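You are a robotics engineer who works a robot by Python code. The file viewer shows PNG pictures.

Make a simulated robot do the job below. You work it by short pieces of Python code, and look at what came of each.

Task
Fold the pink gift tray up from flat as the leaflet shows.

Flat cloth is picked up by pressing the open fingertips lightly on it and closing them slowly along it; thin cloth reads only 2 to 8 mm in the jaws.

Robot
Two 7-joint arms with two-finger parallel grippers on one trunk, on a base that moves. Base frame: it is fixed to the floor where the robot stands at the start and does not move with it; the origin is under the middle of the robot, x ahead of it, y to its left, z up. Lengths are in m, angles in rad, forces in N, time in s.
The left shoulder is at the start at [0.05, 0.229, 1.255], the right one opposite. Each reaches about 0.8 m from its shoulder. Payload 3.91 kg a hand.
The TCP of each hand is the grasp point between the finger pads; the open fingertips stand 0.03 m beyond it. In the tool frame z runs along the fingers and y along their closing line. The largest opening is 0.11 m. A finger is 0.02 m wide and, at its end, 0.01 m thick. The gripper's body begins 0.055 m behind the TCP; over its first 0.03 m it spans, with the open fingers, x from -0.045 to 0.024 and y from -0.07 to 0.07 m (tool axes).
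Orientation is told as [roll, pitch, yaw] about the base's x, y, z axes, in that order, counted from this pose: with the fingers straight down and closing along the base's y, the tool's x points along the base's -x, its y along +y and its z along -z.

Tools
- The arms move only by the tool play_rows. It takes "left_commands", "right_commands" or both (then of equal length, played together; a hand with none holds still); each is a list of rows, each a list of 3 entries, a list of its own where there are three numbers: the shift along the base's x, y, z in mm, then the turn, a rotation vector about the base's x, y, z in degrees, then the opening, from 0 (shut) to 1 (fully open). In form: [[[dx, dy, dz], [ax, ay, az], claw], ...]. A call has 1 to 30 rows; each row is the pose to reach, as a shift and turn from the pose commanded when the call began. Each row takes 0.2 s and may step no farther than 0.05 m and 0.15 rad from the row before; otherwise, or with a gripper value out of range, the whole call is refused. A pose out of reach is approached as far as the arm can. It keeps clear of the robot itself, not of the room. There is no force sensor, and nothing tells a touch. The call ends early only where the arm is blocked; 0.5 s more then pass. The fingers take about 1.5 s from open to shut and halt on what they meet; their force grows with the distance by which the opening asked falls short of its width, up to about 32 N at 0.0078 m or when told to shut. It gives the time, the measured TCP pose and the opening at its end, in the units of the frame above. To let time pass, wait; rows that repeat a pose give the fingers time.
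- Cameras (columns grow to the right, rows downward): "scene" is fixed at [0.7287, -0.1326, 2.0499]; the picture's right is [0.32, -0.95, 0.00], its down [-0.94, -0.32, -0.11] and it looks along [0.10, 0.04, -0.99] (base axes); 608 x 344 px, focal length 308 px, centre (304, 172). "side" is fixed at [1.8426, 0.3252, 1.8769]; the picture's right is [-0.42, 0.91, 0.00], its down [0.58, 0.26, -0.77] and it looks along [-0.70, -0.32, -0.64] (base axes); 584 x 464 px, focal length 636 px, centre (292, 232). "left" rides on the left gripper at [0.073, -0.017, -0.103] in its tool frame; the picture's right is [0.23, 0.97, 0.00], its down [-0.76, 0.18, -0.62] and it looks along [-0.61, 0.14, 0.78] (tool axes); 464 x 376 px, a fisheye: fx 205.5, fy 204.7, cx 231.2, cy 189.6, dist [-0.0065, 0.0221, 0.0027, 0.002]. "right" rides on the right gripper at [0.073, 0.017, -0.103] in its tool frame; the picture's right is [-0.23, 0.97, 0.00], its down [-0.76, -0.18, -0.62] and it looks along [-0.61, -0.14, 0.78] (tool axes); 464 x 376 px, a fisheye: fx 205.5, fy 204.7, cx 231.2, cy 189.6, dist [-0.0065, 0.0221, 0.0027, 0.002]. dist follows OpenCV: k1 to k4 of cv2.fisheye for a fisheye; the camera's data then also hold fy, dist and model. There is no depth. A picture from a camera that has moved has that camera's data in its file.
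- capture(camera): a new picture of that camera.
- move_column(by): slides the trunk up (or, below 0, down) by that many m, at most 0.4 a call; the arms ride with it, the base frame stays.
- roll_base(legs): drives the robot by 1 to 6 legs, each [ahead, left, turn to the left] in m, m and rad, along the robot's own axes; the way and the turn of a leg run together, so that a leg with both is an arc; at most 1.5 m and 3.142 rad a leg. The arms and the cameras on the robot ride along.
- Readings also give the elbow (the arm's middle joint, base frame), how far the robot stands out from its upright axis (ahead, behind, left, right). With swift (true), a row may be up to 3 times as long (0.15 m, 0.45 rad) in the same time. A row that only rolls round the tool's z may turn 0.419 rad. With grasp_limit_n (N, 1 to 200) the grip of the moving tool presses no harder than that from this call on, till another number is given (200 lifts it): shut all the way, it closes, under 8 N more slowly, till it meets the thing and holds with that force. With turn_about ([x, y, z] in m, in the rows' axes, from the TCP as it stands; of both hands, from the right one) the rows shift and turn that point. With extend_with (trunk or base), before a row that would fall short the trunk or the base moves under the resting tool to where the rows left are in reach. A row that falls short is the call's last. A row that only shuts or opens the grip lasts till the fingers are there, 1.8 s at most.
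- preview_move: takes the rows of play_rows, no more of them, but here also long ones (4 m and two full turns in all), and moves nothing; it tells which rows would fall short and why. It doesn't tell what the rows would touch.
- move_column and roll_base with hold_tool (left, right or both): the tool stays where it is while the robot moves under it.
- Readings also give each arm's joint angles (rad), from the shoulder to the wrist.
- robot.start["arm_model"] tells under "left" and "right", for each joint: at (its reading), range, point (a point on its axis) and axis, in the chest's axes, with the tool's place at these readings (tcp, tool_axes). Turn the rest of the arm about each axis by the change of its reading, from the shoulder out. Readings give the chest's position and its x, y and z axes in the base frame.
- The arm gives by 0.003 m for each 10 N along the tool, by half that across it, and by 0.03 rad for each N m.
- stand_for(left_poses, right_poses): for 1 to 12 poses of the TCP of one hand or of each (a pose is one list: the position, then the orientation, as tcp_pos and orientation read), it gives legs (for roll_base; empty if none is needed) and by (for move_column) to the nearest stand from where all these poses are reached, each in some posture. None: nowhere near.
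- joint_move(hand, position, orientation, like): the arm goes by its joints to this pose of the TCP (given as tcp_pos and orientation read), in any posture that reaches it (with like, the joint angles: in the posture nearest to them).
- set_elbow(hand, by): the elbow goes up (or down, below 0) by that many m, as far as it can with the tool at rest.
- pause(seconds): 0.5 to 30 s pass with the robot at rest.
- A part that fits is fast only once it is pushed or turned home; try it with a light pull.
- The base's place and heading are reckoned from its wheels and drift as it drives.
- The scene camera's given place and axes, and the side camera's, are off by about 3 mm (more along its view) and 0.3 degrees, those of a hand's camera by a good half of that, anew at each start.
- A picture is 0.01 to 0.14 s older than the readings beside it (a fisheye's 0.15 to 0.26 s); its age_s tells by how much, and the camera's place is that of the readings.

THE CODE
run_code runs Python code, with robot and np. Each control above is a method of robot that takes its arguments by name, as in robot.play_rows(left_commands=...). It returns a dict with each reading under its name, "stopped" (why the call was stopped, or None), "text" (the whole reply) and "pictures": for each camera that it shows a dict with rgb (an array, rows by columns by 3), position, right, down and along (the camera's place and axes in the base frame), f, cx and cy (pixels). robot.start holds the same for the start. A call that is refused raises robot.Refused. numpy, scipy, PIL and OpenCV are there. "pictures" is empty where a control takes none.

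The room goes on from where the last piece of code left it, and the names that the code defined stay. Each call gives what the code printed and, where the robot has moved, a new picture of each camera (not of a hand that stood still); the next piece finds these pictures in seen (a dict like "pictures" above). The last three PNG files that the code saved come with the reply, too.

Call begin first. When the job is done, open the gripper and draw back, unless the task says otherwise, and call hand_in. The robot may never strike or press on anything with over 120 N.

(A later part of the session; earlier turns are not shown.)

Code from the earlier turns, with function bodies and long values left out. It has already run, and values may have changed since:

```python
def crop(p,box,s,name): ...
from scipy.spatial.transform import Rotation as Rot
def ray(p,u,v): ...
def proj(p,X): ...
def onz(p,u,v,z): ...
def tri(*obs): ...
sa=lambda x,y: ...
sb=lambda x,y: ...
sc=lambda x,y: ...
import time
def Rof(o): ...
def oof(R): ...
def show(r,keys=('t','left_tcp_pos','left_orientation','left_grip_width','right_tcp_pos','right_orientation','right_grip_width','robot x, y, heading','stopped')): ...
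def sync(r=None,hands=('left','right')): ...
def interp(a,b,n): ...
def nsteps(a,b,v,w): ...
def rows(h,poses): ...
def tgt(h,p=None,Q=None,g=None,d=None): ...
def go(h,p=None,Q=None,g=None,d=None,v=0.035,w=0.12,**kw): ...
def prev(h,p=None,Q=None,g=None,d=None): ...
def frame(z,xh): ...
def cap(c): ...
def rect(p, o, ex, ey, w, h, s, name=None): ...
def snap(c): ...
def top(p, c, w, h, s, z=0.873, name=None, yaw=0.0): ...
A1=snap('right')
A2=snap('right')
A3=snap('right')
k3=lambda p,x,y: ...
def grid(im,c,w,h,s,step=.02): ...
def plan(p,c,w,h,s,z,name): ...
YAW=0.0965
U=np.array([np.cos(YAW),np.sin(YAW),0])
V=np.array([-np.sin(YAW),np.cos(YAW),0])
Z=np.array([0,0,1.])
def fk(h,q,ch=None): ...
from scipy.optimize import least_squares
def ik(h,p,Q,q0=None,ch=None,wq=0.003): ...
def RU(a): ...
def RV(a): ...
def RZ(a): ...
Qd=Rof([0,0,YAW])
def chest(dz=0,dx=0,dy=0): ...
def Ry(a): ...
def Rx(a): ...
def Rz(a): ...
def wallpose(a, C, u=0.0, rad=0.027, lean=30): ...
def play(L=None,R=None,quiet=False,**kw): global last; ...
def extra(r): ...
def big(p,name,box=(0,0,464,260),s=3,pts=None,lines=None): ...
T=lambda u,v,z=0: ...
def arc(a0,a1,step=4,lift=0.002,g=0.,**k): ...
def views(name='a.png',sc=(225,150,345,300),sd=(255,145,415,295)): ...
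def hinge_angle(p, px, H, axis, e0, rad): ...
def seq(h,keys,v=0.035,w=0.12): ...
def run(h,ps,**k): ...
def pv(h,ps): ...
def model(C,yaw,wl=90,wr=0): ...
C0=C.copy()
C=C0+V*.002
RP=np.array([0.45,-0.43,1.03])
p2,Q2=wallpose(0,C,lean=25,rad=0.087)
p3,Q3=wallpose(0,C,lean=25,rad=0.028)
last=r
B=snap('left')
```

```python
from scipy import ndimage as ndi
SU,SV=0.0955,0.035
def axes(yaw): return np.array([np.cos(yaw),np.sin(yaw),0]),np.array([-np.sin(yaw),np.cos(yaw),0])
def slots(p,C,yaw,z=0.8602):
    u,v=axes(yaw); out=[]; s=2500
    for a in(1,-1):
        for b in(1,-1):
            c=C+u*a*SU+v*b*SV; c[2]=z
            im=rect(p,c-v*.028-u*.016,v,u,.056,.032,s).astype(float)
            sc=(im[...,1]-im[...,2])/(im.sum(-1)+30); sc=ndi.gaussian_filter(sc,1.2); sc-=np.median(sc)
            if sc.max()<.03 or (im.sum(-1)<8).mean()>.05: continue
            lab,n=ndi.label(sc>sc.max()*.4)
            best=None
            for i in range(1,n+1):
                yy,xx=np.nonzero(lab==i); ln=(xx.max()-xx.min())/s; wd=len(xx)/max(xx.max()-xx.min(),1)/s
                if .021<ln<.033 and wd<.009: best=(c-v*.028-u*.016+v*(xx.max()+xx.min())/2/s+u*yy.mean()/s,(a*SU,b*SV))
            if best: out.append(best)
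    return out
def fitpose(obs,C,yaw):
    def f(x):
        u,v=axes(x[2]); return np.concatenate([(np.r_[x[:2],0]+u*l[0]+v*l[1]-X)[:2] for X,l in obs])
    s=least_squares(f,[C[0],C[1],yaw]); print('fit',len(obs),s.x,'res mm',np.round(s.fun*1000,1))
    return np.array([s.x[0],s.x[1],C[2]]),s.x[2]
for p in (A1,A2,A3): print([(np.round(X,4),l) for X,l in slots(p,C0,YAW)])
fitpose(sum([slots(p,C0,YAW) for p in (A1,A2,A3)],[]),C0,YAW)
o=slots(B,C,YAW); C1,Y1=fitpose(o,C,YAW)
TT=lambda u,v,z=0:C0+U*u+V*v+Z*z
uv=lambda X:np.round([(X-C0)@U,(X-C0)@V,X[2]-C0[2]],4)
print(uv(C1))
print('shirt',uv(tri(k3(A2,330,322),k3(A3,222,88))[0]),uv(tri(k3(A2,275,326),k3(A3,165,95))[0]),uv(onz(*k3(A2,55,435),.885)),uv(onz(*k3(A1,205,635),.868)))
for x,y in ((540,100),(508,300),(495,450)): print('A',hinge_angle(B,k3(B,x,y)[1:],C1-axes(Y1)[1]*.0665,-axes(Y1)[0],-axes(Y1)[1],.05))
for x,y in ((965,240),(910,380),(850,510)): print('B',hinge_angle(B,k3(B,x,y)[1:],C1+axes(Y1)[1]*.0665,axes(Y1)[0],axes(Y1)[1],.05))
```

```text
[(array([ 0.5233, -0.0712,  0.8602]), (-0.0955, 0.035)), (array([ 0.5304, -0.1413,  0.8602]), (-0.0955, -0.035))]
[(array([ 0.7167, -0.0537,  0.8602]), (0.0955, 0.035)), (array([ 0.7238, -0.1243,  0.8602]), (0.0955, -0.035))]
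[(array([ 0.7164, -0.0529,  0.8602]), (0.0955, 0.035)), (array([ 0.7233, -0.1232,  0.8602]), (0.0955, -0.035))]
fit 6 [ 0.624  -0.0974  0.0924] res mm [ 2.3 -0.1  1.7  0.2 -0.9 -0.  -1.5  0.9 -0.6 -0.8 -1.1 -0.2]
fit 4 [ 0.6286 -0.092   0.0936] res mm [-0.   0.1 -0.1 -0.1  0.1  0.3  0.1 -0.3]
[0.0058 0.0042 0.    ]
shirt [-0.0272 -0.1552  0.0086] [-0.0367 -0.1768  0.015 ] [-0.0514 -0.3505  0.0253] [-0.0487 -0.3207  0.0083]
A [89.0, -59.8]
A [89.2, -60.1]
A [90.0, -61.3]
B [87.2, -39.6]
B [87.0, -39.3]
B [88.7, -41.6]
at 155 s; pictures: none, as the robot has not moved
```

```python
sync()
LP=np.array([0.50,0.24,1.05])
go('left',LP,Qd,g=1.)
print(last['left_joint angles'],last['left_elbow'])
u1,v1=axes(Y1); G=C1-v1*.0665
Q1=Rof([0,0,Y1])
go('right',G+Z*.13,Q1,g=.4)
E=snap('right'); fitpose(slots(E,C1,Y1),C1,Y1)
go('right',G+Z*.047,v=.02)
go('right',g=0.,grasp_limit_n=32); go('right')
go('right',d=[0,0,.09],v=.012)
views('a.png')
```

```text
left [0.4999, 0.2407, 1.0495] [-0.006, -0.002, 0.1] w 0.11 err mm [-0.1  0.7 -0.5] deg [-0.3 -0.1  0.2] t 157.5
[1.583, 0.974, -1.307, 1.958, -1.456, 1.815, -2.126] [0.3057, 0.4601, 1.1595]
right [0.6334, -0.1604, 0.9898] [0.002, 0.001, 0.093] w 0.0437 err mm [-1.4 -2.2  0.1] deg [ 0.1  0.1 -0. ] t 159.9
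fit 3 [ 0.6247 -0.0942  0.0952] res mm [-1.4 -0.4  0.7 -0.1  0.7  0.5]
right [0.635, -0.1601, 0.9071] [0.003, 0.0, 0.094] w 0.0437 err mm [ 0.2 -1.9  0.4] deg [0.2 0.  0. ] t 161.4
right [0.635, -0.1604, 0.9071] [0.003, 0.0, 0.094] w 0.0011 err mm [ 0.2 -2.2  0.4] deg [0.2 0.  0. ] t 162.3
right [0.635, -0.1604, 0.9071] [0.003, 0.0, 0.094] w 0.001 err mm [ 0.2 -2.2  0.4] deg [0.2 0.  0. ] t 162.6
right [0.634, -0.1613, 0.9961] [0.003, 0.0, 0.094] w 0.001 err mm [-0.8 -3.1 -0.6] deg [0.2 0.  0. ] t 164.7
at 165 s; pictures: scene, right, left, side, a.png
```

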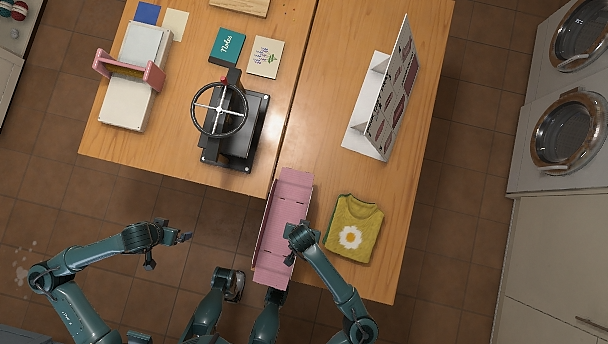

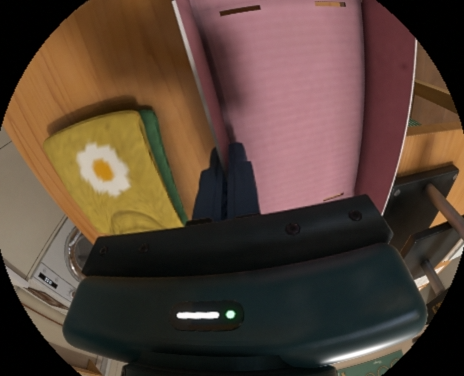

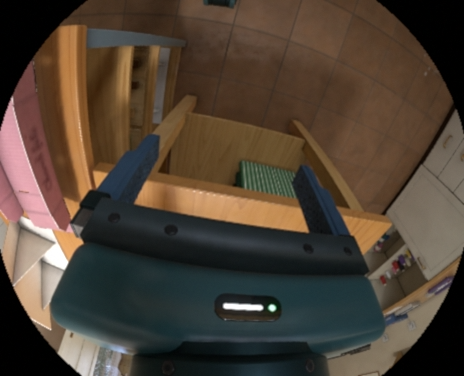

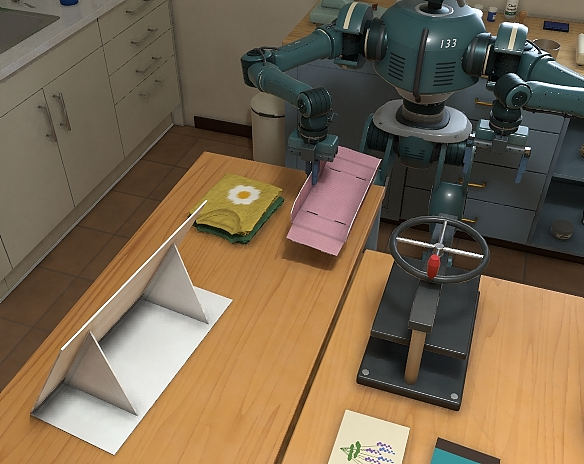

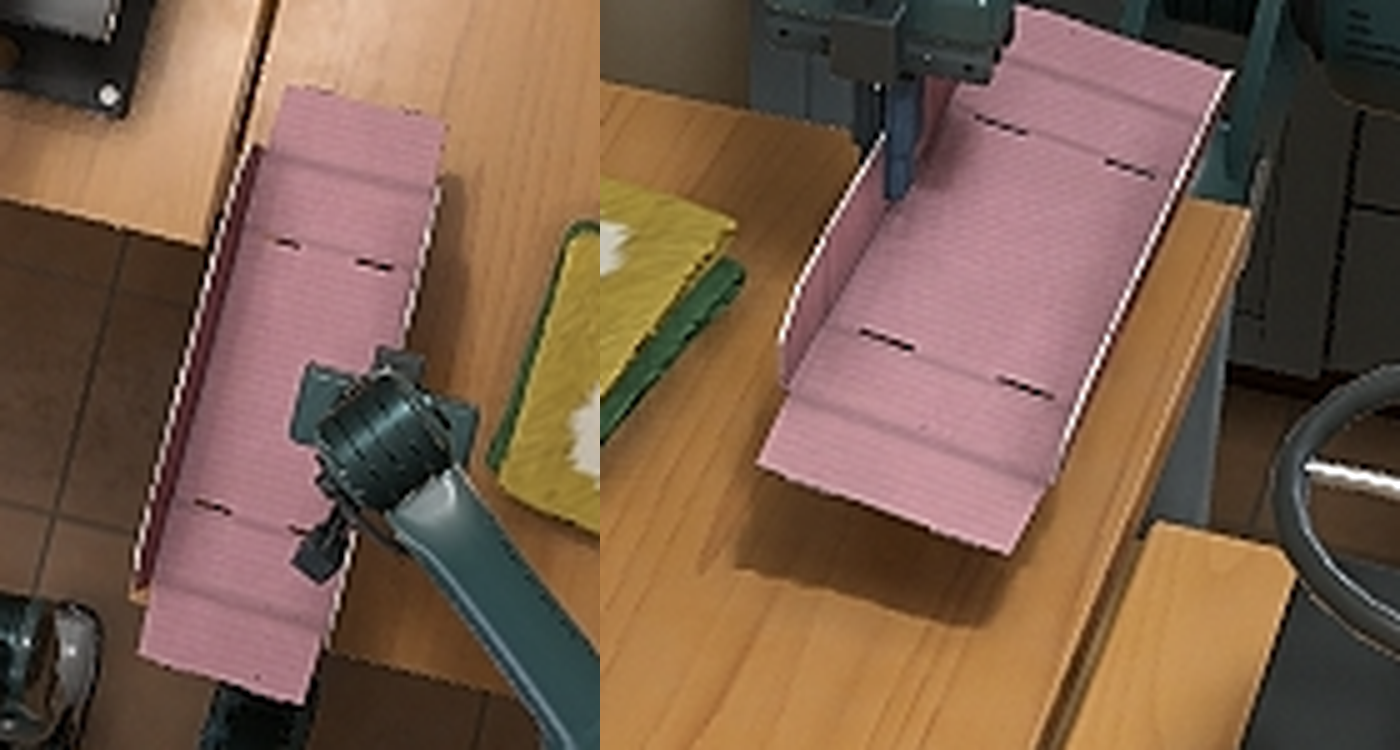

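```python
C2=TT(-.115,-.036); Y2=YAW-np.pi/2
ps=[]
for t in np.linspace(0,1,24)[1:]:
    y=Y1+(Y2-Y1)*t; c=C1+(C2-C1)*t
    ps.append([c-axes(y)[1]*.0665+Z*.137,Rof([0,0,y]),0.])
pv('right',ps); run('right',ps)
go('right',d=[0,0,-.05],v=.012)
views('a.png',sc=(215,190,375,320),sd=(215,125,425,265))
```

```text
every row is in reach
right [0.4432, -0.1512, 0.9961] [0.001, -0.003, -1.472] w 0.001 err mm [-2.8 -1.2 -0.6] deg [-0.2 -0.1  0.1] t 169.7
right [0.4456, -0.1506, 0.9457] [0.001, -0.003, -1.472] w 0.001 err mm [-0.4 -0.6 -1. ] deg [-0.2 -0.1  0.1] t 171.1
at 171 s; pictures: scene, right, side, a.png
```

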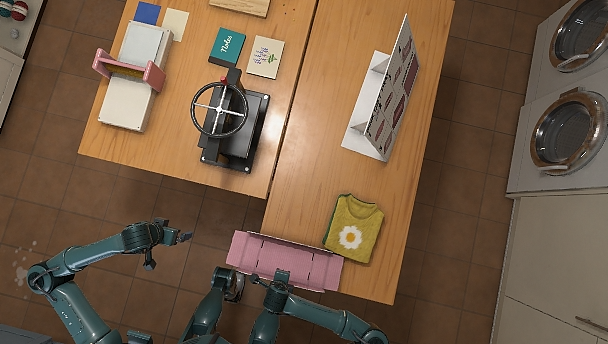

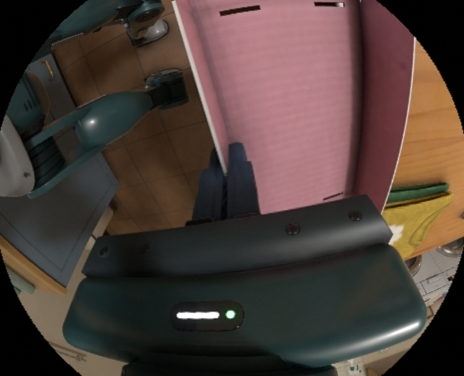

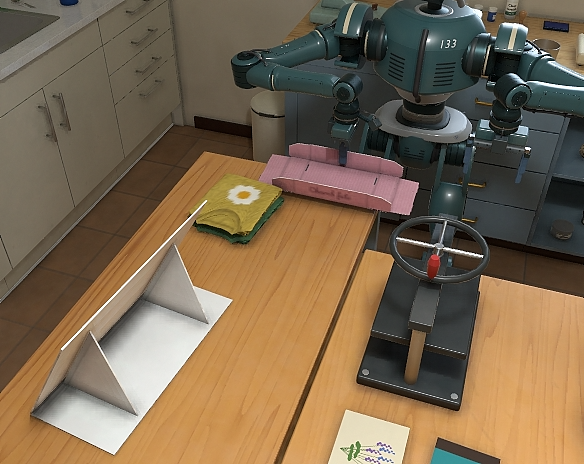

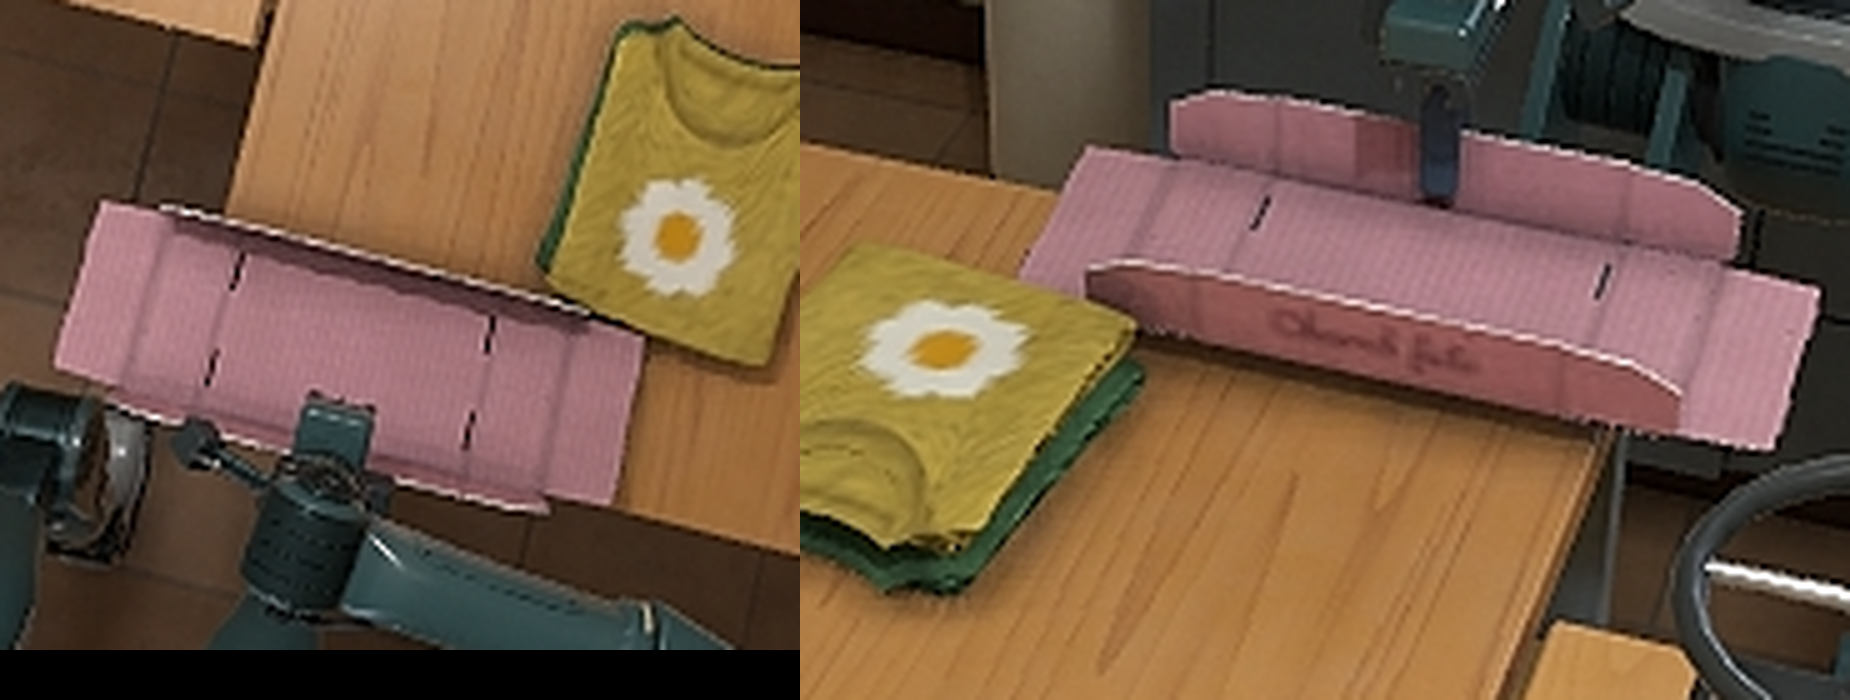

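```python
go('right',d=-U*.004+Z*-.04,v=.01)
go('right',g=.35); go('right',d=[0,0,.07],v=.025)
C2=C2-U*.004
def shot(h):
    time.sleep(.35); r=robot.capture(camera=h); p=r['pictures'][h]
    p['tcp']=np.array(r[h+'_tcp_pos']); p['Q']=Rof(r[h+'_orientation']); return p
CR=[]
for pos,a in ((C2+Z*.13-V*.02,-90),(C2+Z*.12,-45),(C2+Z*.11+U*.02,0),(C2+Z*.18+U*.02,0),(C2+Z*.14-U*.02,-170)):
    go('right',pos,RZ(a)@Qd,g=1.,quiet=True); p=shot('right'); CR.append(p); o=slots(p,C2,Y2); 
    if len(o)>1: fitpose(o,C2,Y2)
go('right',C2+Z*.14-V*.1,RZ(-80)@Qd,quiet=True)
go('right',RP,Qd)
views('a.png',sc=(215,190,375,320),sd=(215,125,425,265))
```

```text
right [0.4401, -0.151, 0.9062] [0.003, -0.001, -1.472] w 0.001 err mm [-1.9 -0.6 -0.5] deg [-0.  -0.2  0.1] t 172.4
right [0.4411, -0.1523, 0.9046] [0.003, -0.003, -1.472] w 0.0382 err mm [-0.9 -1.9 -2.1] deg [-0.2 -0.2  0.1] t 173.4
right [0.4408, -0.149, 0.9755] [0.003, -0.003, -1.472] w 0.0382 err mm [-1.2  1.4 -1.2] deg [-0.2 -0.2  0.1] t 174.8
Traceback (most recent call last):
  File "code39", line 10, in <module>
    go('right',pos,RZ(a)@Qd,g=1.,quiet=True); p=shot('right'); CR.append(p); o=slots(p,C2,Y2);
                                                ~~~~^^^^^^^^^
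  File "code39", line 7, in shot
    p['tcp']=np.array(r[h+'_tcp_pos']); p['Q']=Rof(r[h+'_orientation']); return p
                      ~^^^^^^^^^^^^^^
KeyError: 'right_tcp_pos'
at 176 s; pictures: scene, right, side
```

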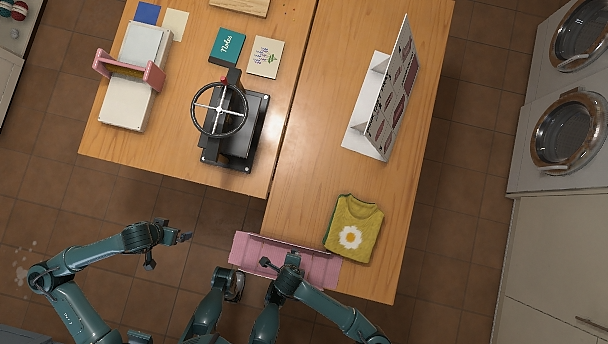

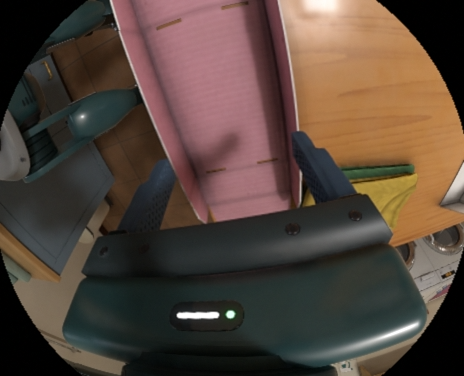

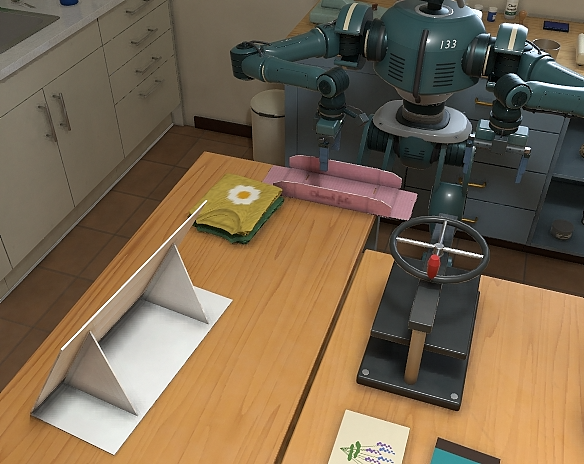

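```python
CR=[];CL=[]
for pos,a in ((C2+Z*.13-V*.02,-90),(C2+Z*.12,-45),(C2+Z*.11+U*.02,0),(C2+Z*.18+U*.02,0),(C2+Z*.17,-90),(C2+Z*.14-U*.02,-170)):
    go('right',pos,RZ(a)@Qd,g=1.,quiet=True); p=snap('right'); CR.append(p); o=slots(p,C2,Y2); 
    if len(o)>1: fitpose(o,C2,Y2)
go('right',C2+Z*.14-V*.1,RZ(-80)@Qd,quiet=True)
go('right',RP,Qd)
for pos,a in ((C2+Z*.18+U*.02,0),(C2+Z*.11+U*.02,0),(C2+Z*.12,45),(C2+Z*.13+V*.02,90),(C2+Z*.17,90),(C2+Z*.14-U*.02,170)):
    go('left',pos,RZ(a)@Qd,g=1.,quiet=True); p=snap('left'); CL.append(p); o=slots(p,C2,Y2); 
    if len(o)>1: fitpose(o,C2,Y2)
go('left',C2+Z*.14+V*.16,RZ(90)@Qd)
```

```text
fit 3 [ 0.5057 -0.1405 -1.4719] res mm [-1.3  0.9  0.7  0.8  0.5 -1.6]
fit 4 [ 0.5042 -0.1442 -1.4668] res mm [-0.9  1.8  0.5  2.1 -0.3 -2.1  0.7 -1.9]
fit 4 [ 0.506 -0.143 -1.469] res mm [-0.8  1.7  0.4  1.7 -0.1 -1.6  0.5 -1.8]
fit 4 [ 0.5046 -0.1436 -1.4693] res mm [-1.6  2.9  0.8  3.  -0.8 -2.8  1.5 -3.1]
fit 4 [ 0.5042 -0.1412 -1.4784] res mm [-0.4  0.8  0.2  0.9 -0.2 -0.9  0.4 -0.9]
fit 4 [ 0.5049 -0.1408 -1.4881] res mm [-0.7  1.5  0.4  1.4  0.  -1.3  0.3 -1.5]
right [0.4503, -0.4304, 1.0275] [0.001, -0.005, 0.098] w 0.1098 err mm [ 0.3 -0.4 -2.5] deg [ 0.1 -0.3  0.1] t 193.0
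fit 4 [ 0.5107 -0.1421 -1.4699] res mm [ 0.1 -0.1 -0.1 -0.2  0.   0.2  0.   0.1]
fit 4 [ 0.5107 -0.1412 -1.4739] res mm [ 0.2 -0.5 -0.1 -0.7  0.3  0.6 -0.4  0.6]
fit 4 [ 0.5094 -0.1382 -1.4542] res mm [-0.2 -0.2  0.2 -0.  -0.2  0.1  0.2  0.1]
fit 3 [ 0.5054 -0.1363 -1.4547] res mm [-0.  -0.   0.2  0.1 -0.2 -0.1]
fit 4 [ 0.5063 -0.1363 -1.4763] res mm [ 0.   0.  -0.   0.2 -0.  -0.1 -0.  -0.1]
fit 3 [ 0.5008 -0.1398 -1.4418] res mm [ 0.1 -0.  -0.2 -0.4  0.1  0.4]
left [0.493, 0.0152, 1.0021] [-0.001, 0.004, 1.665] w 0.11 err mm [ 0.2 -0.1  2.4] deg [-0.2 -0.1 -0.1] t 206.5
at 207 s; pictures: scene, right, left, side
```

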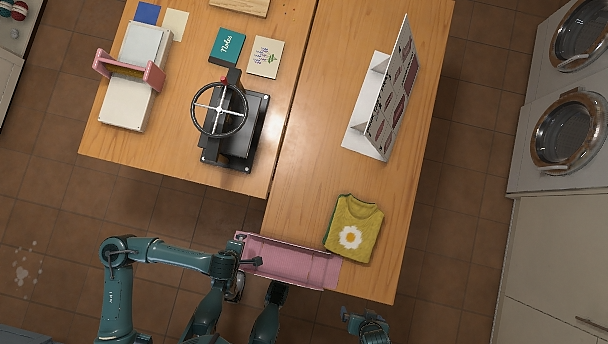

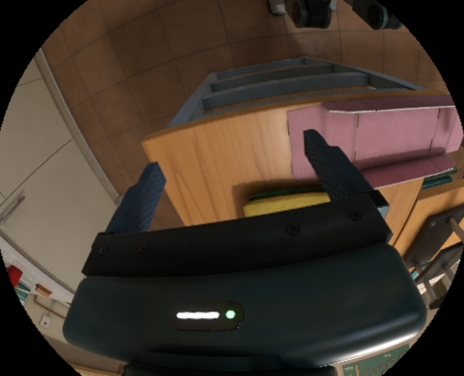

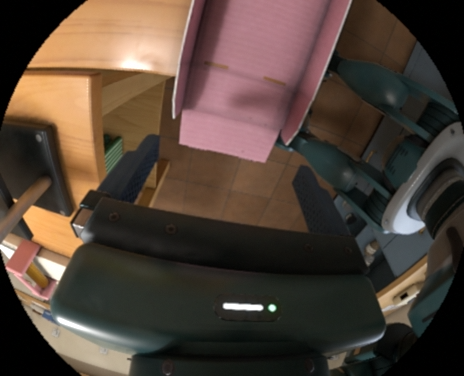

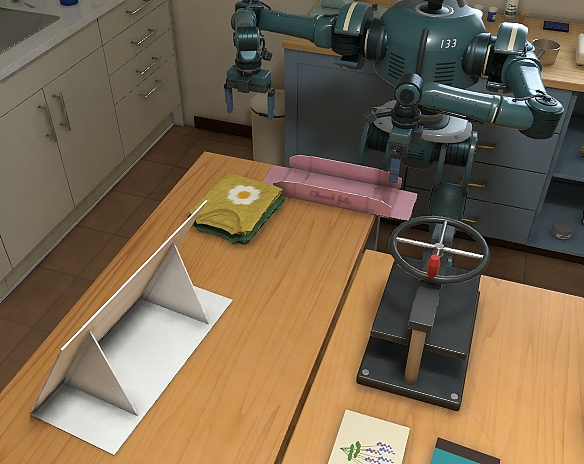

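```python
def snap(c):
    global last
    last=robot.pause(seconds=0.6); return cap(c)
CR=[];CL=[]
for pos,a in ((C2+Z*.14-U*.02,170),(C2+Z*.17,90),(C2+Z*.12+V*.02,90),(C2+Z*.12,45),(C2+Z*.11+U*.02,0),(C2+Z*.18+U*.02,0)):
    go('left',pos,RZ(a)@Qd,g=1.,quiet=True); p=snap('left'); CL.append(p); o=slots(p,C2,Y2); 
    if len(o)>1: fitpose(o,C2,Y2)
go('left',LP,Qd)
for pos,a in ((C2+Z*.18+U*.02,0),(C2+Z*.11+U*.02,0),(C2+Z*.12,-45),(C2+Z*.12-V*.02,-90),(C2+Z*.17,-90),(C2+Z*.14-U*.02,-170)):
    go('right',pos,RZ(a)@Qd,g=1.,quiet=True); p=snap('right'); CR.append(p); o=slots(p,C2,Y2); 
    if len(o)>1: fitpose(o,C2,Y2)
go('right',C2+Z*.14-V*.1,RZ(-80)@Qd,quiet=True)
go('right',C2+Z*.14-V*.1,Qd)
def corr(p,x):
    A=np.stack([p['right'],p['down'],p['along']],1); A2=A@Rot.from_rotvec(x[3:6]).as_matrix()
    q=dict(p); q['position']=p['position']+A@x[:3]; q['right'],q['down'],q['along']=A2.T; return q
OB=[(k,p,[(proj(p,X)[0],l) for X,l in slots(p,C2,Y2)]) for k,S_ in enumerate((CL,CR)) for p in S_]
def f(x):
    u,v=axes(x[14]);res=[]
    for k,p,o in OB:
        q=corr(p,x[6*k:6*k+6])
        for px,l in o:
            res+=list((proj(q,np.array([x[12],x[13],x[15]])+u*np.sign(l[0])*x[16]+v*np.sign(l[1])*x[17])[0]-px)/.5)
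    return np.r_[res,x[0:3]/.002,x[3:6]/.003,x[6:9]/.002,x[9:12]/.003]
s=least_squares(f,np.r_[np.zeros(12),C2[:2],Y2,.860,SU,SV],x_scale=.001)
print(s.x, np.std(s.fun[:-12])*.5)
```

```text
fit 4 [ 0.5016 -0.1402 -1.4771] res mm [ 0.4 -0.5 -0.2 -0.2  1.   0.5 -1.2  0.3]
fit 4 [ 0.5053 -0.1356 -1.4751] res mm [ 0.2 -0.1 -0.2  0.2 -0.  -0.  -0.  -0.1]
fit 3 [ 0.505  -0.1362 -1.4763] res mm [-0.  -0.2 -0.1  0.1  0.1  0.1]
fit 4 [ 0.5093 -0.1381 -1.4772] res mm [ 0.2 -0.3 -0.1 -0.2  0.5  0.2 -0.6  0.3]
fit 4 [ 0.5091 -0.1386 -1.472 ] res mm [-0.   0.1 -0.  -0.1 -0.1  0.   0.1 -0.1]
fit 4 [ 0.5092 -0.1404 -1.4748] res mm [ 0.1 -0.4 -0.1 -0.3 -0.   0.4 -0.   0.3]
left [0.5004, 0.2391, 1.0552] [-0.005, 0.006, 0.1] w 0.11 err mm [ 0.4 -0.9  5.2] deg [-0.3  0.3  0.2] t 223.8
fit 4 [ 0.5039 -0.1445 -1.4703] res mm [-0.6  0.7  0.4  0.8 -0.  -0.7  0.2 -0.8]
fit 4 [ 0.505  -0.1438 -1.4702] res mm [-0.6  1.4  0.2  1.6 -0.2 -1.5  0.6 -1.6]
fit 4 [ 0.5034 -0.1426 -1.4711] res mm [-0.7  1.3  0.5  1.6 -0.3 -1.5  0.5 -1.4]
fit 3 [ 0.5037 -0.1411 -1.4733] res mm [-0.6  0.1  0.4  0.5  0.1 -0.6]
fit 4 [ 0.5038 -0.1408 -1.4702] res mm [-0.6  1.2  0.4  1.2 -0.4 -1.2  0.6 -1.1]
fit 4 [ 0.5063 -0.1414 -1.4715] res mm [-0.6  1.3  0.3  1.2  0.1 -1.2  0.2 -1.3]
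right [0.5185, -0.2445, 1.0013] [0.001, -0.002, 0.1] w 0.1098 err mm [ 0.6 -1.   1.6] deg [ 0.1 -0.1  0.2] t 244.2
[ 0.0004 -0.001  -0.0033  0.0036  0.003  -0.0029  0.0017  0.0007  0.0022
  0.0001  0.0002  0.0005  0.5055 -0.1414 -1.471   0.8644  0.0943  0.0345] 0.6912258141235363
at 244 s; pictures: scene, right, left, side
```

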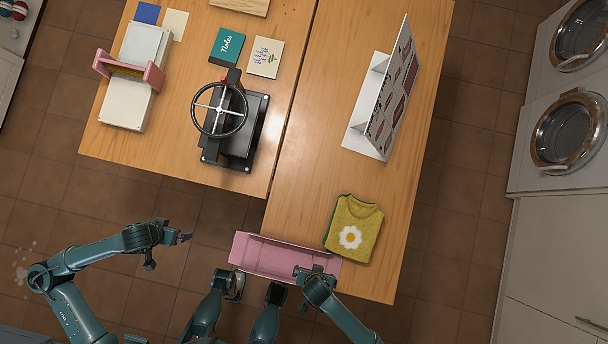

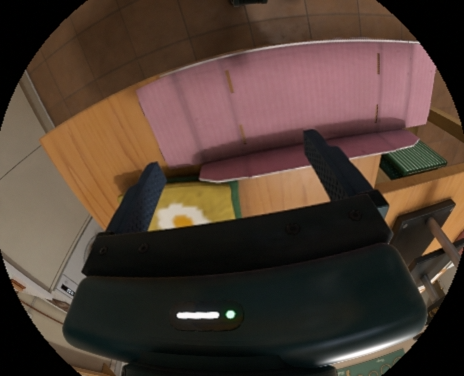

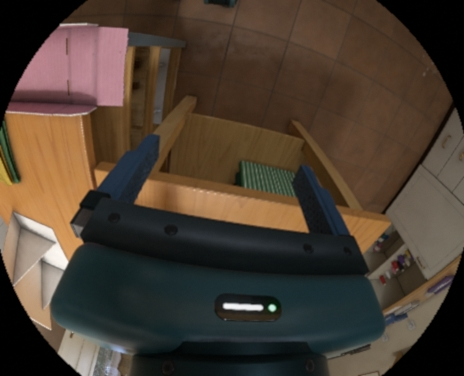

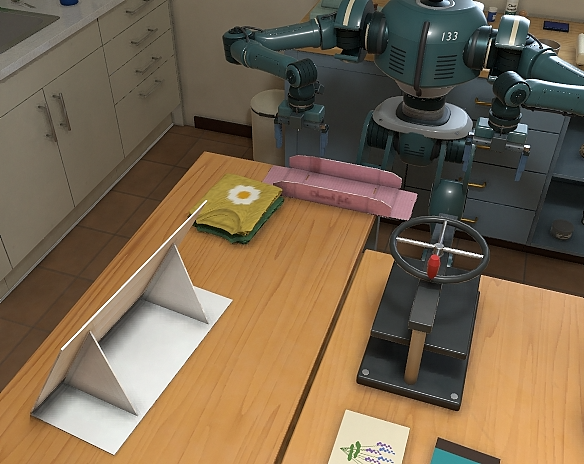

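```python
s=least_squares(lambda x:np.r_[f(x),(x[15]-.861)/.0005],s.x,x_scale=.001); print(s.x)
CAL={'left':s.x[:6].copy(),'right':s.x[6:12].copy()}; SU,SV=s.x[16],s.x[17]
C2=np.array([s.x[12],s.x[13],C0[2]]);Y2=s.x[14]; print(uv(C2),Y2+np.pi/2)
def snap(c):
    global last
    last=robot.pause(seconds=0.6); return corr(cap(c),CAL[c])
# tray frame, crosswise: A = away from the robot, Bv = to the left
def setframe(Cc,Yy):
    global Ct,Yt,Au,Bv,Qt
    Ct=Cc.copy();Yt=Yy;Au,Bv=axes(Yy+np.pi/2);Qt=Rof([0,0,Yy+np.pi/2])
setframe(C2,Y2)
W=lambda a,b,z=0:Ct+Au*a+Bv*b+Z*z
def RA(a): return Rot.from_rotvec(Au*np.radians(a)).as_matrix()
def RB(a): return Rot.from_rotvec(Bv*np.radians(a)).as_matrix()
def tip(p,Q,g): return [np.array(p)-Q[:,2]*.03,Q,g]
def mtip(h): return np.array(last[h+'_tcp_pos'])+Rof(last[h+'_orientation'])[:,2]*.03
wv=lambda X:np.round([(X-Ct)@Au*1000,(X-Ct)@Bv*1000,(X[2]-Ct[2])*1000],1)
QhR=RA(25)@Qt
run('right',seq('right',[tip(W(0,-.065,.08),QhR,0.)]),grasp_limit_n=32)
run('right',seq('right',[tip(W(0,-.06,.016),QhR,0.)],v=.02))
for z in (.012,.009,.006,.004,.002,0.0):
    run('right',[tip(W(0,-.06,z),QhR,0.)]*2,quiet=True); print(z,wv(mtip('right')),last['right_orientation'])
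views('a.png',sc=(215,190,375,320),sd=(215,125,425,265))
```

```text
[ 0.0005 -0.0022 -0.0025  0.0038  0.0029 -0.0029  0.0017 -0.0006  0.0031
  0.0003  0.0003  0.0006  0.5055 -0.1413 -1.471   0.8612  0.095   0.0348]
[-0.1214 -0.0331  0.    ] 0.09976589325932039
right [0.5158, -0.2194, 0.9695] [0.439, -0.005, 0.099] w 0.0194 err mm [ 2.5 -0.8  2.6] deg [ 0.2 -0.3 -0. ] t 245.5
right [0.5138, -0.2169, 0.9039] [0.434, -0.002, 0.099] w 0.0 err mm [ 1.  -3.2  1. ] deg [-0.1 -0.1 -0. ] t 246.7
0.012 [ -1.2 -61.9  11.7] [0.435, -0.003, 0.096]
0.009 [  0.7 -60.8  11.3] [0.436, -0.002, 0.099]
0.006 [  0.3 -60.6   8.5] [0.436, -0.001, 0.099]
0.004 [  0.7 -63.2   5.6] [0.435, -0.003, 0.098]
0.002 [  0.7 -63.2   5.1] [0.435, -0.002, 0.101]
0.0 [ -0.4 -61.3   5. ] [0.441, -0.007, 0.1]
at 250 s; pictures: scene, right, side, a.png
```

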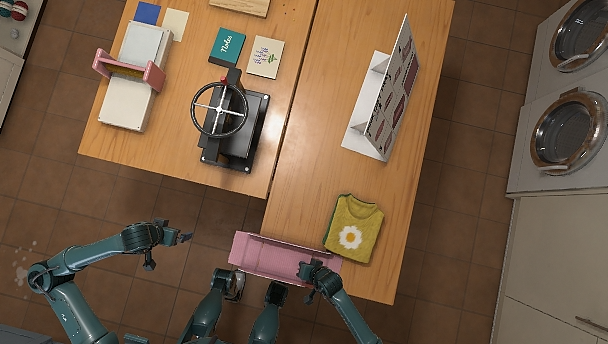

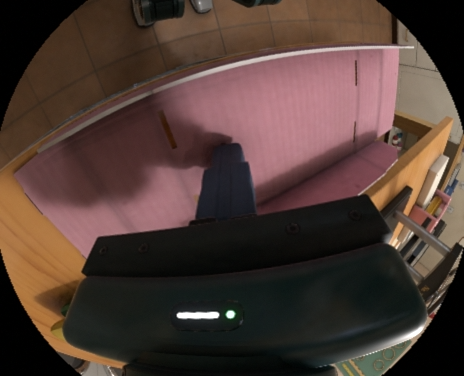

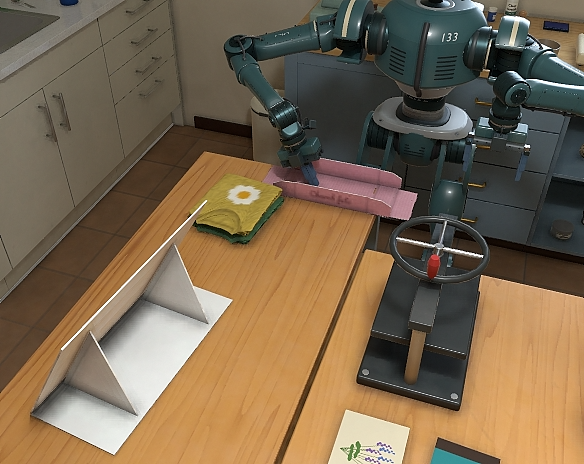

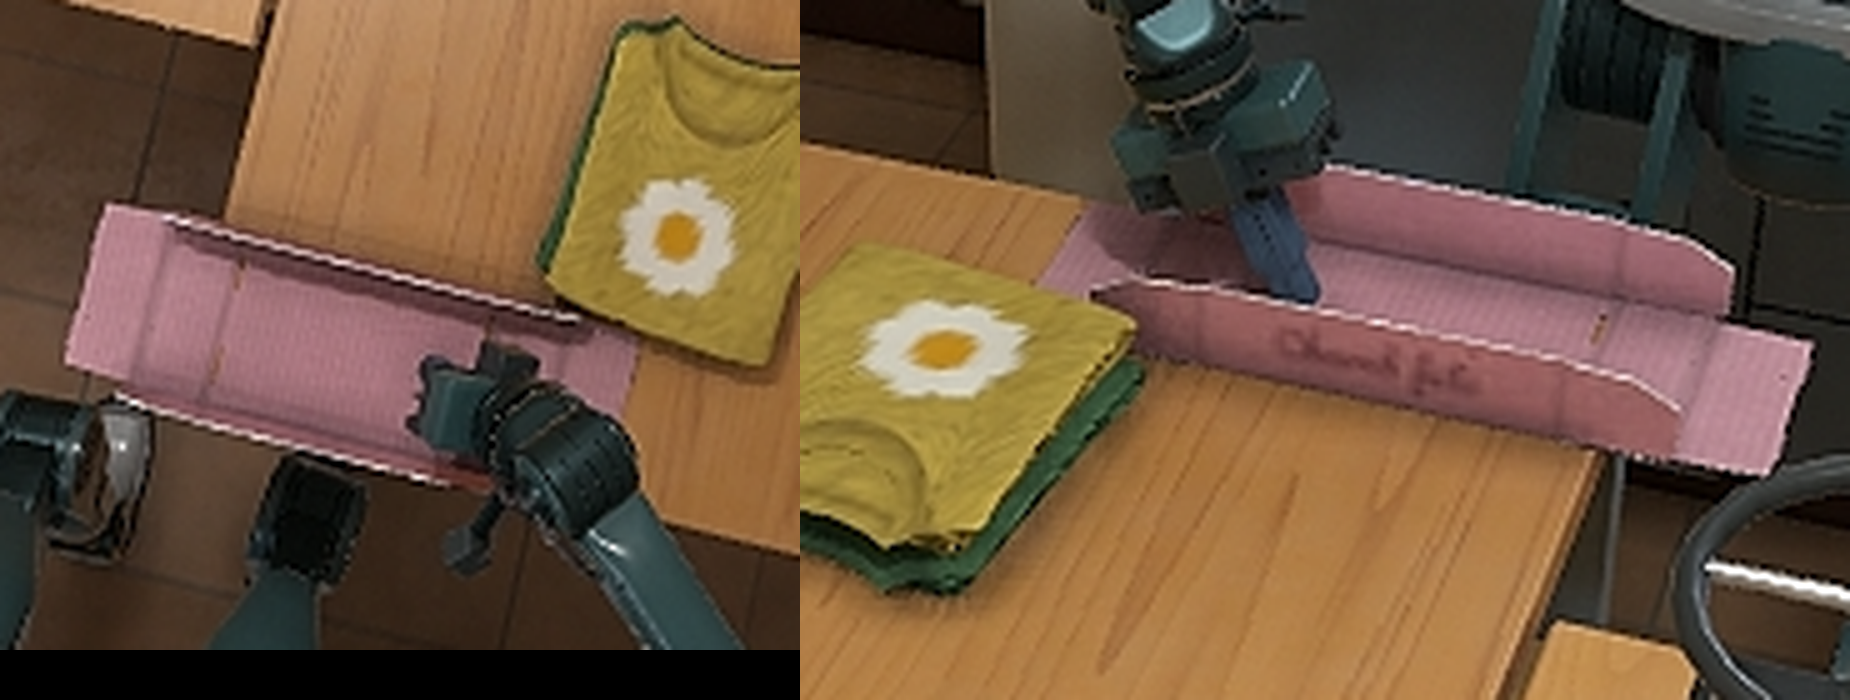

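```python
run('right',[tip(W(0,-.06,.002),QhR,0.)]*2)
HW,HL=.066,.0985
def earpose(sa_,sb_,a,yaw0,r=.038,z=.02,g=0.):
    # sa_: -1 near / +1 far wall, sb_: +1 left / -1 right end; a: fold angle
    rot=sa_*sb_*a
    return tip(W(sa_*HW,sb_*HL,z)+RZ(rot)@(Bv*sb_*r),RZ(yaw0+rot)@Qt,g)
def lines_tray(ears={},H=.05):
    L=[]
    for s_ in(1,-1):
        L+=[(W(s_*HW,-HL,H),W(s_*HW,HL,H))]
        for e in(1,-1):
            d=RZ(s_*e*ears.get((s_,e),0))@(Bv*e); h=W(s_*HW,e*HL)
            L+=[(h+Z*H,h+Z*H+d*.034),(h+Z*H+d*.034,h+Z*.033+d*.057),(h,h+Z*H)]
        L+=[(W(-HW,s_*HL,.001),W(HW,s_*HL,.001))]
    return L
run('left',seq('left',[earpose(-1,1,0,90,z=.075,g=.3)]))
print(last['left_joint angles'],last['left_elbow'],wv(mtip('right')))
B=snap('left'); big(B,'a.png',lines=lines_tray())
pv('left',[earpose(-1,1,0,90,g=.3)]+[earpose(-1,1,a,90) for a in np.arange(5,136,5)])
```

```text
right [0.5123, -0.2151, 0.8921] [0.441, -0.005, 0.1] w 0.0 err mm [-0.5 -1.4  3.2] deg [ 0.3 -0.3  0. ] t 250.7
left [0.4251, -0.0093, 0.9656] [0.001, -0.002, 1.679] w 0.0327 err mm [-1.2  2.8  0.9] deg [0.1 0.1 0.5] t 254.0
[1.372, 0.271, -1.459, 2.025, -1.719, 1.707, 0.187] [0.4295, 0.2874, 1.1219] [ -0.4 -61.3   5.4]
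every row is in reach
at 255 s; pictures: scene, left, side, a.png
```

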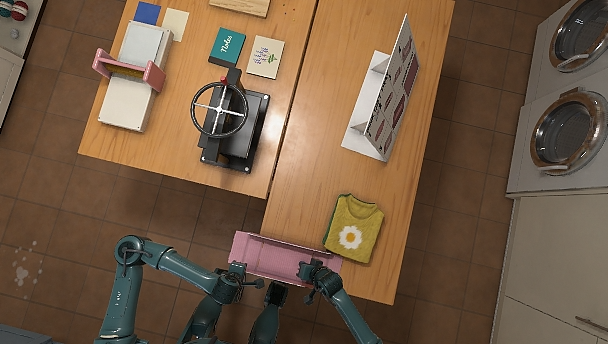

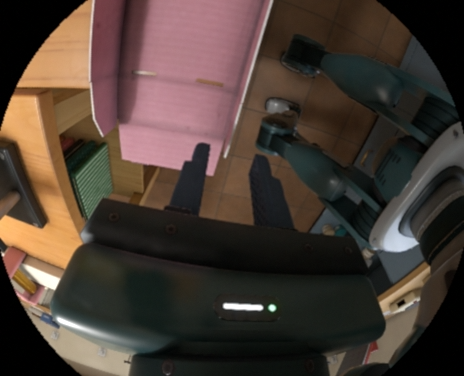

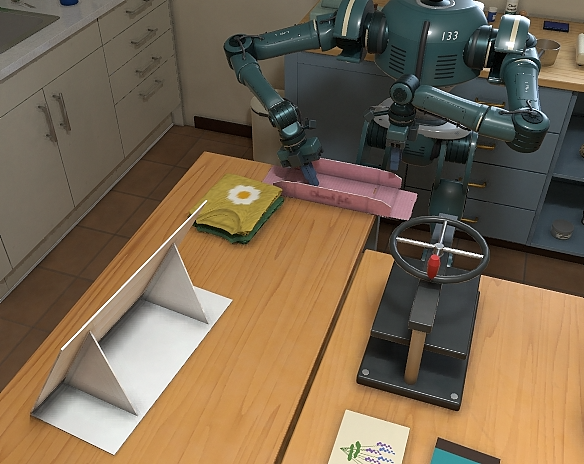

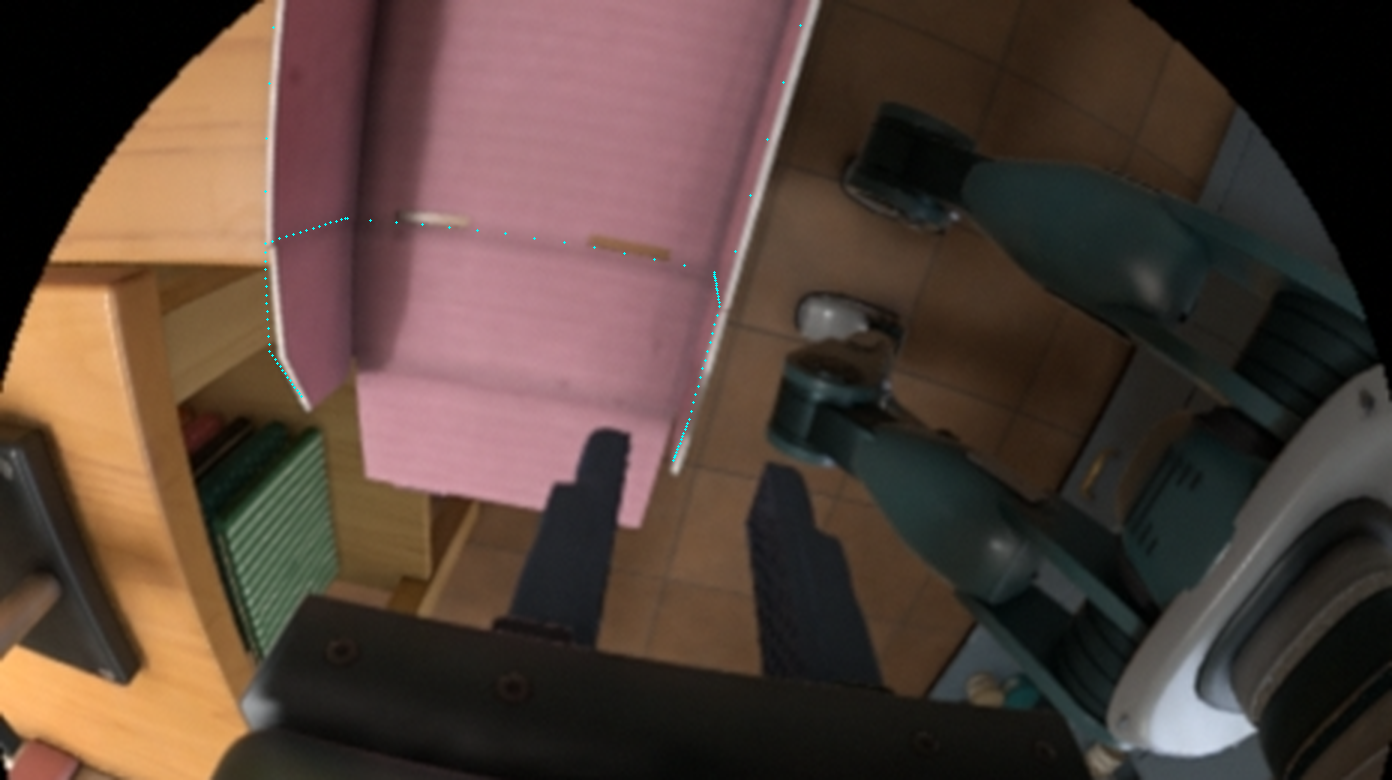

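```python
HL=.099
run('left',seq('left',[earpose(-1,1,0,90,g=.3)],v=.02))
go('left',g=0.,grasp_limit_n=10); go('left')
run('left',[earpose(-1,1,a,90,z=.021) for a in np.arange(5,71,5)])
B=snap('left'); big(B,'a.png',lines=lines_tray({(-1,1):70}))
big(snap('right'),'b.png',box=(232,0,464,240),s=4)
```

```text
left [0.4277, -0.0123, 0.9111] [0.001, 0.0, 1.677] w 0.0327 err mm [ 1.5 -0.7  1.4] deg [-0.   0.1  0.4] t 255.6
left [0.428, -0.0123, 0.9114] [-0.003, 0.003, 1.676] w 0.002 err mm [ 1.8 -0.7  1.7] deg [-0.2 -0.2  0.3] t 257.5
left [0.4281, -0.0122, 0.9114] [-0.003, 0.003, 1.675] w 0.0014 err mm [ 1.9 -0.6  1.7] deg [-0.2 -0.2  0.3] t 257.8
left [0.4641, -0.0335, 0.9122] [-0.002, 0.003, 0.45] w 0.002 err mm [-0.1 -0.6  1.5] deg [-0.2  0.1  0.1] t 261.0
at 262 s; pictures: scene, left, side, a.png, b.png
```

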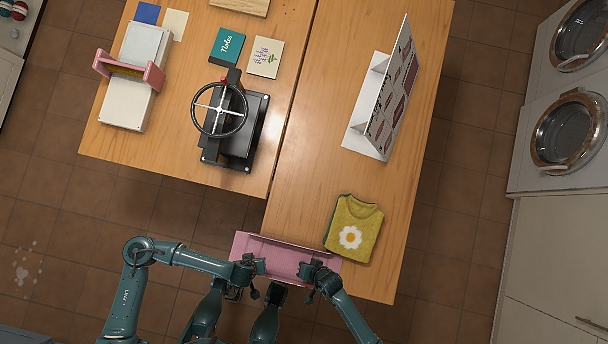

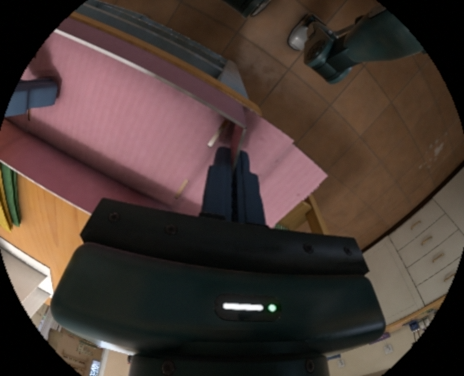

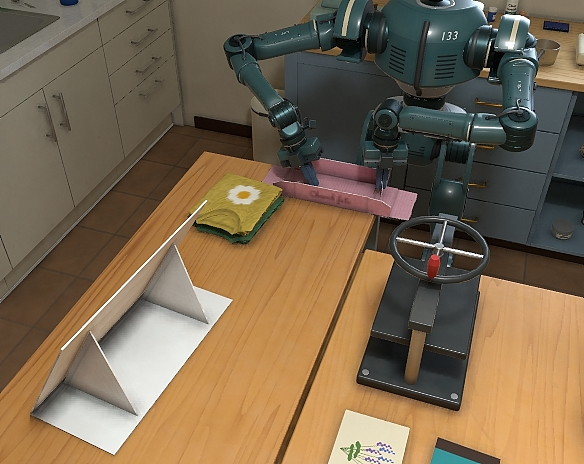

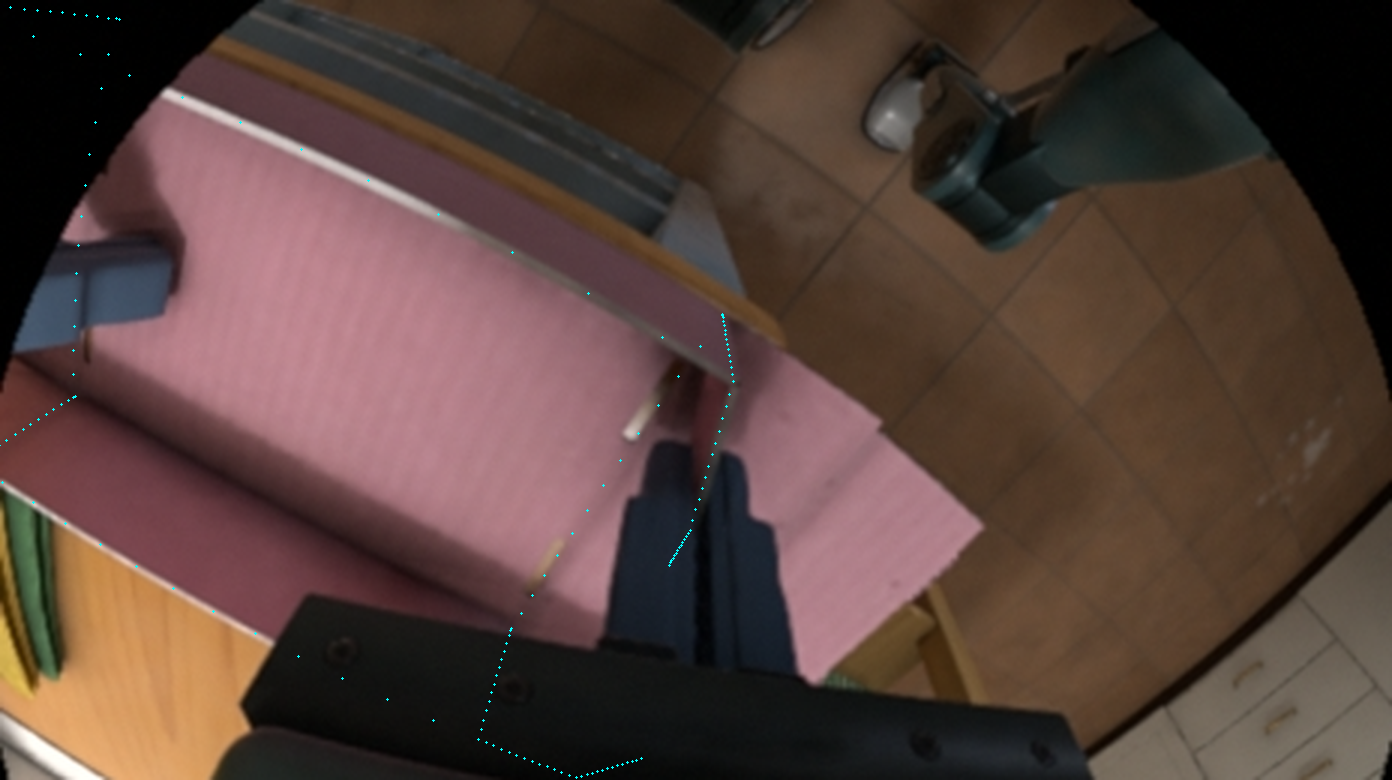

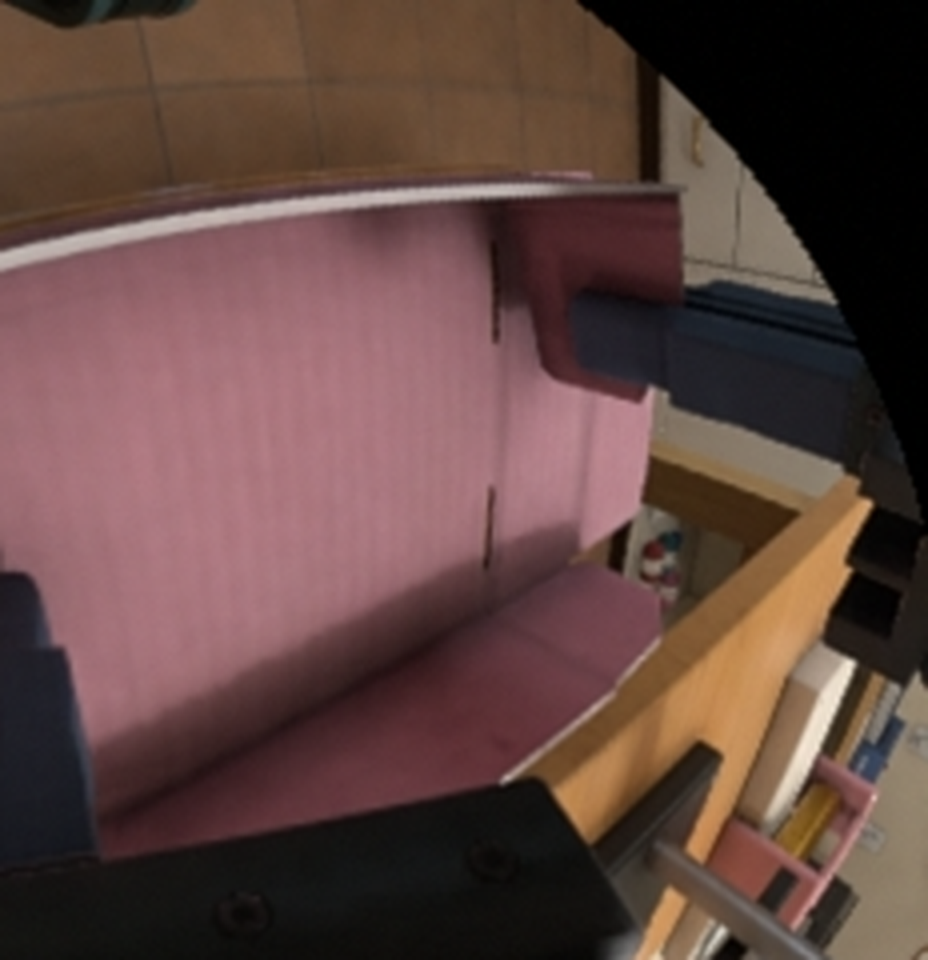

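```python
run('left',[earpose(-1,1,a,90,z=.021) for a in np.linspace(70,132,14)[1:]])
robot.pause(seconds=1)
big(snap('left'),'b.png',lines=lines_tray({(-1,1):132}))
run('left',[earpose(-1,1,a,90,z=.02) for a in np.linspace(132,90,10)[1:]])
go('left',g=.25); go('left',d=[0,0,.055],v=.02)
B=snap('left'); big(B,'a.png',lines=lines_tray({(-1,1):90}))
```

```text
left [0.462, -0.0725, 0.9119] [0.0, 0.005, -0.629] w 0.002 err mm [ 1.4 -0.6  1.2] deg [0.2 0.2 0.2] t 265.2
left [0.4672, -0.0452, 0.9126] [-0.002, 0.002, 0.107] w 0.0015 err mm [-0.6  0.4  2.9] deg [-0.1  0.1  0.4] t 269.1
left [0.4683, -0.0445, 0.9111] [0.0, 0.002, 0.101] w 0.0278 err mm [0.5 1.1 1.4] deg [-0.   0.1  0.1] t 269.8
left [0.4683, -0.0459, 0.9669] [0.0, 0.002, 0.1] w 0.0278 err mm [ 0.5 -0.3  2.2] deg [-0.   0.1  0. ] t 271.0
at 272 s; pictures: scene, left, side, b.png, a.png
```

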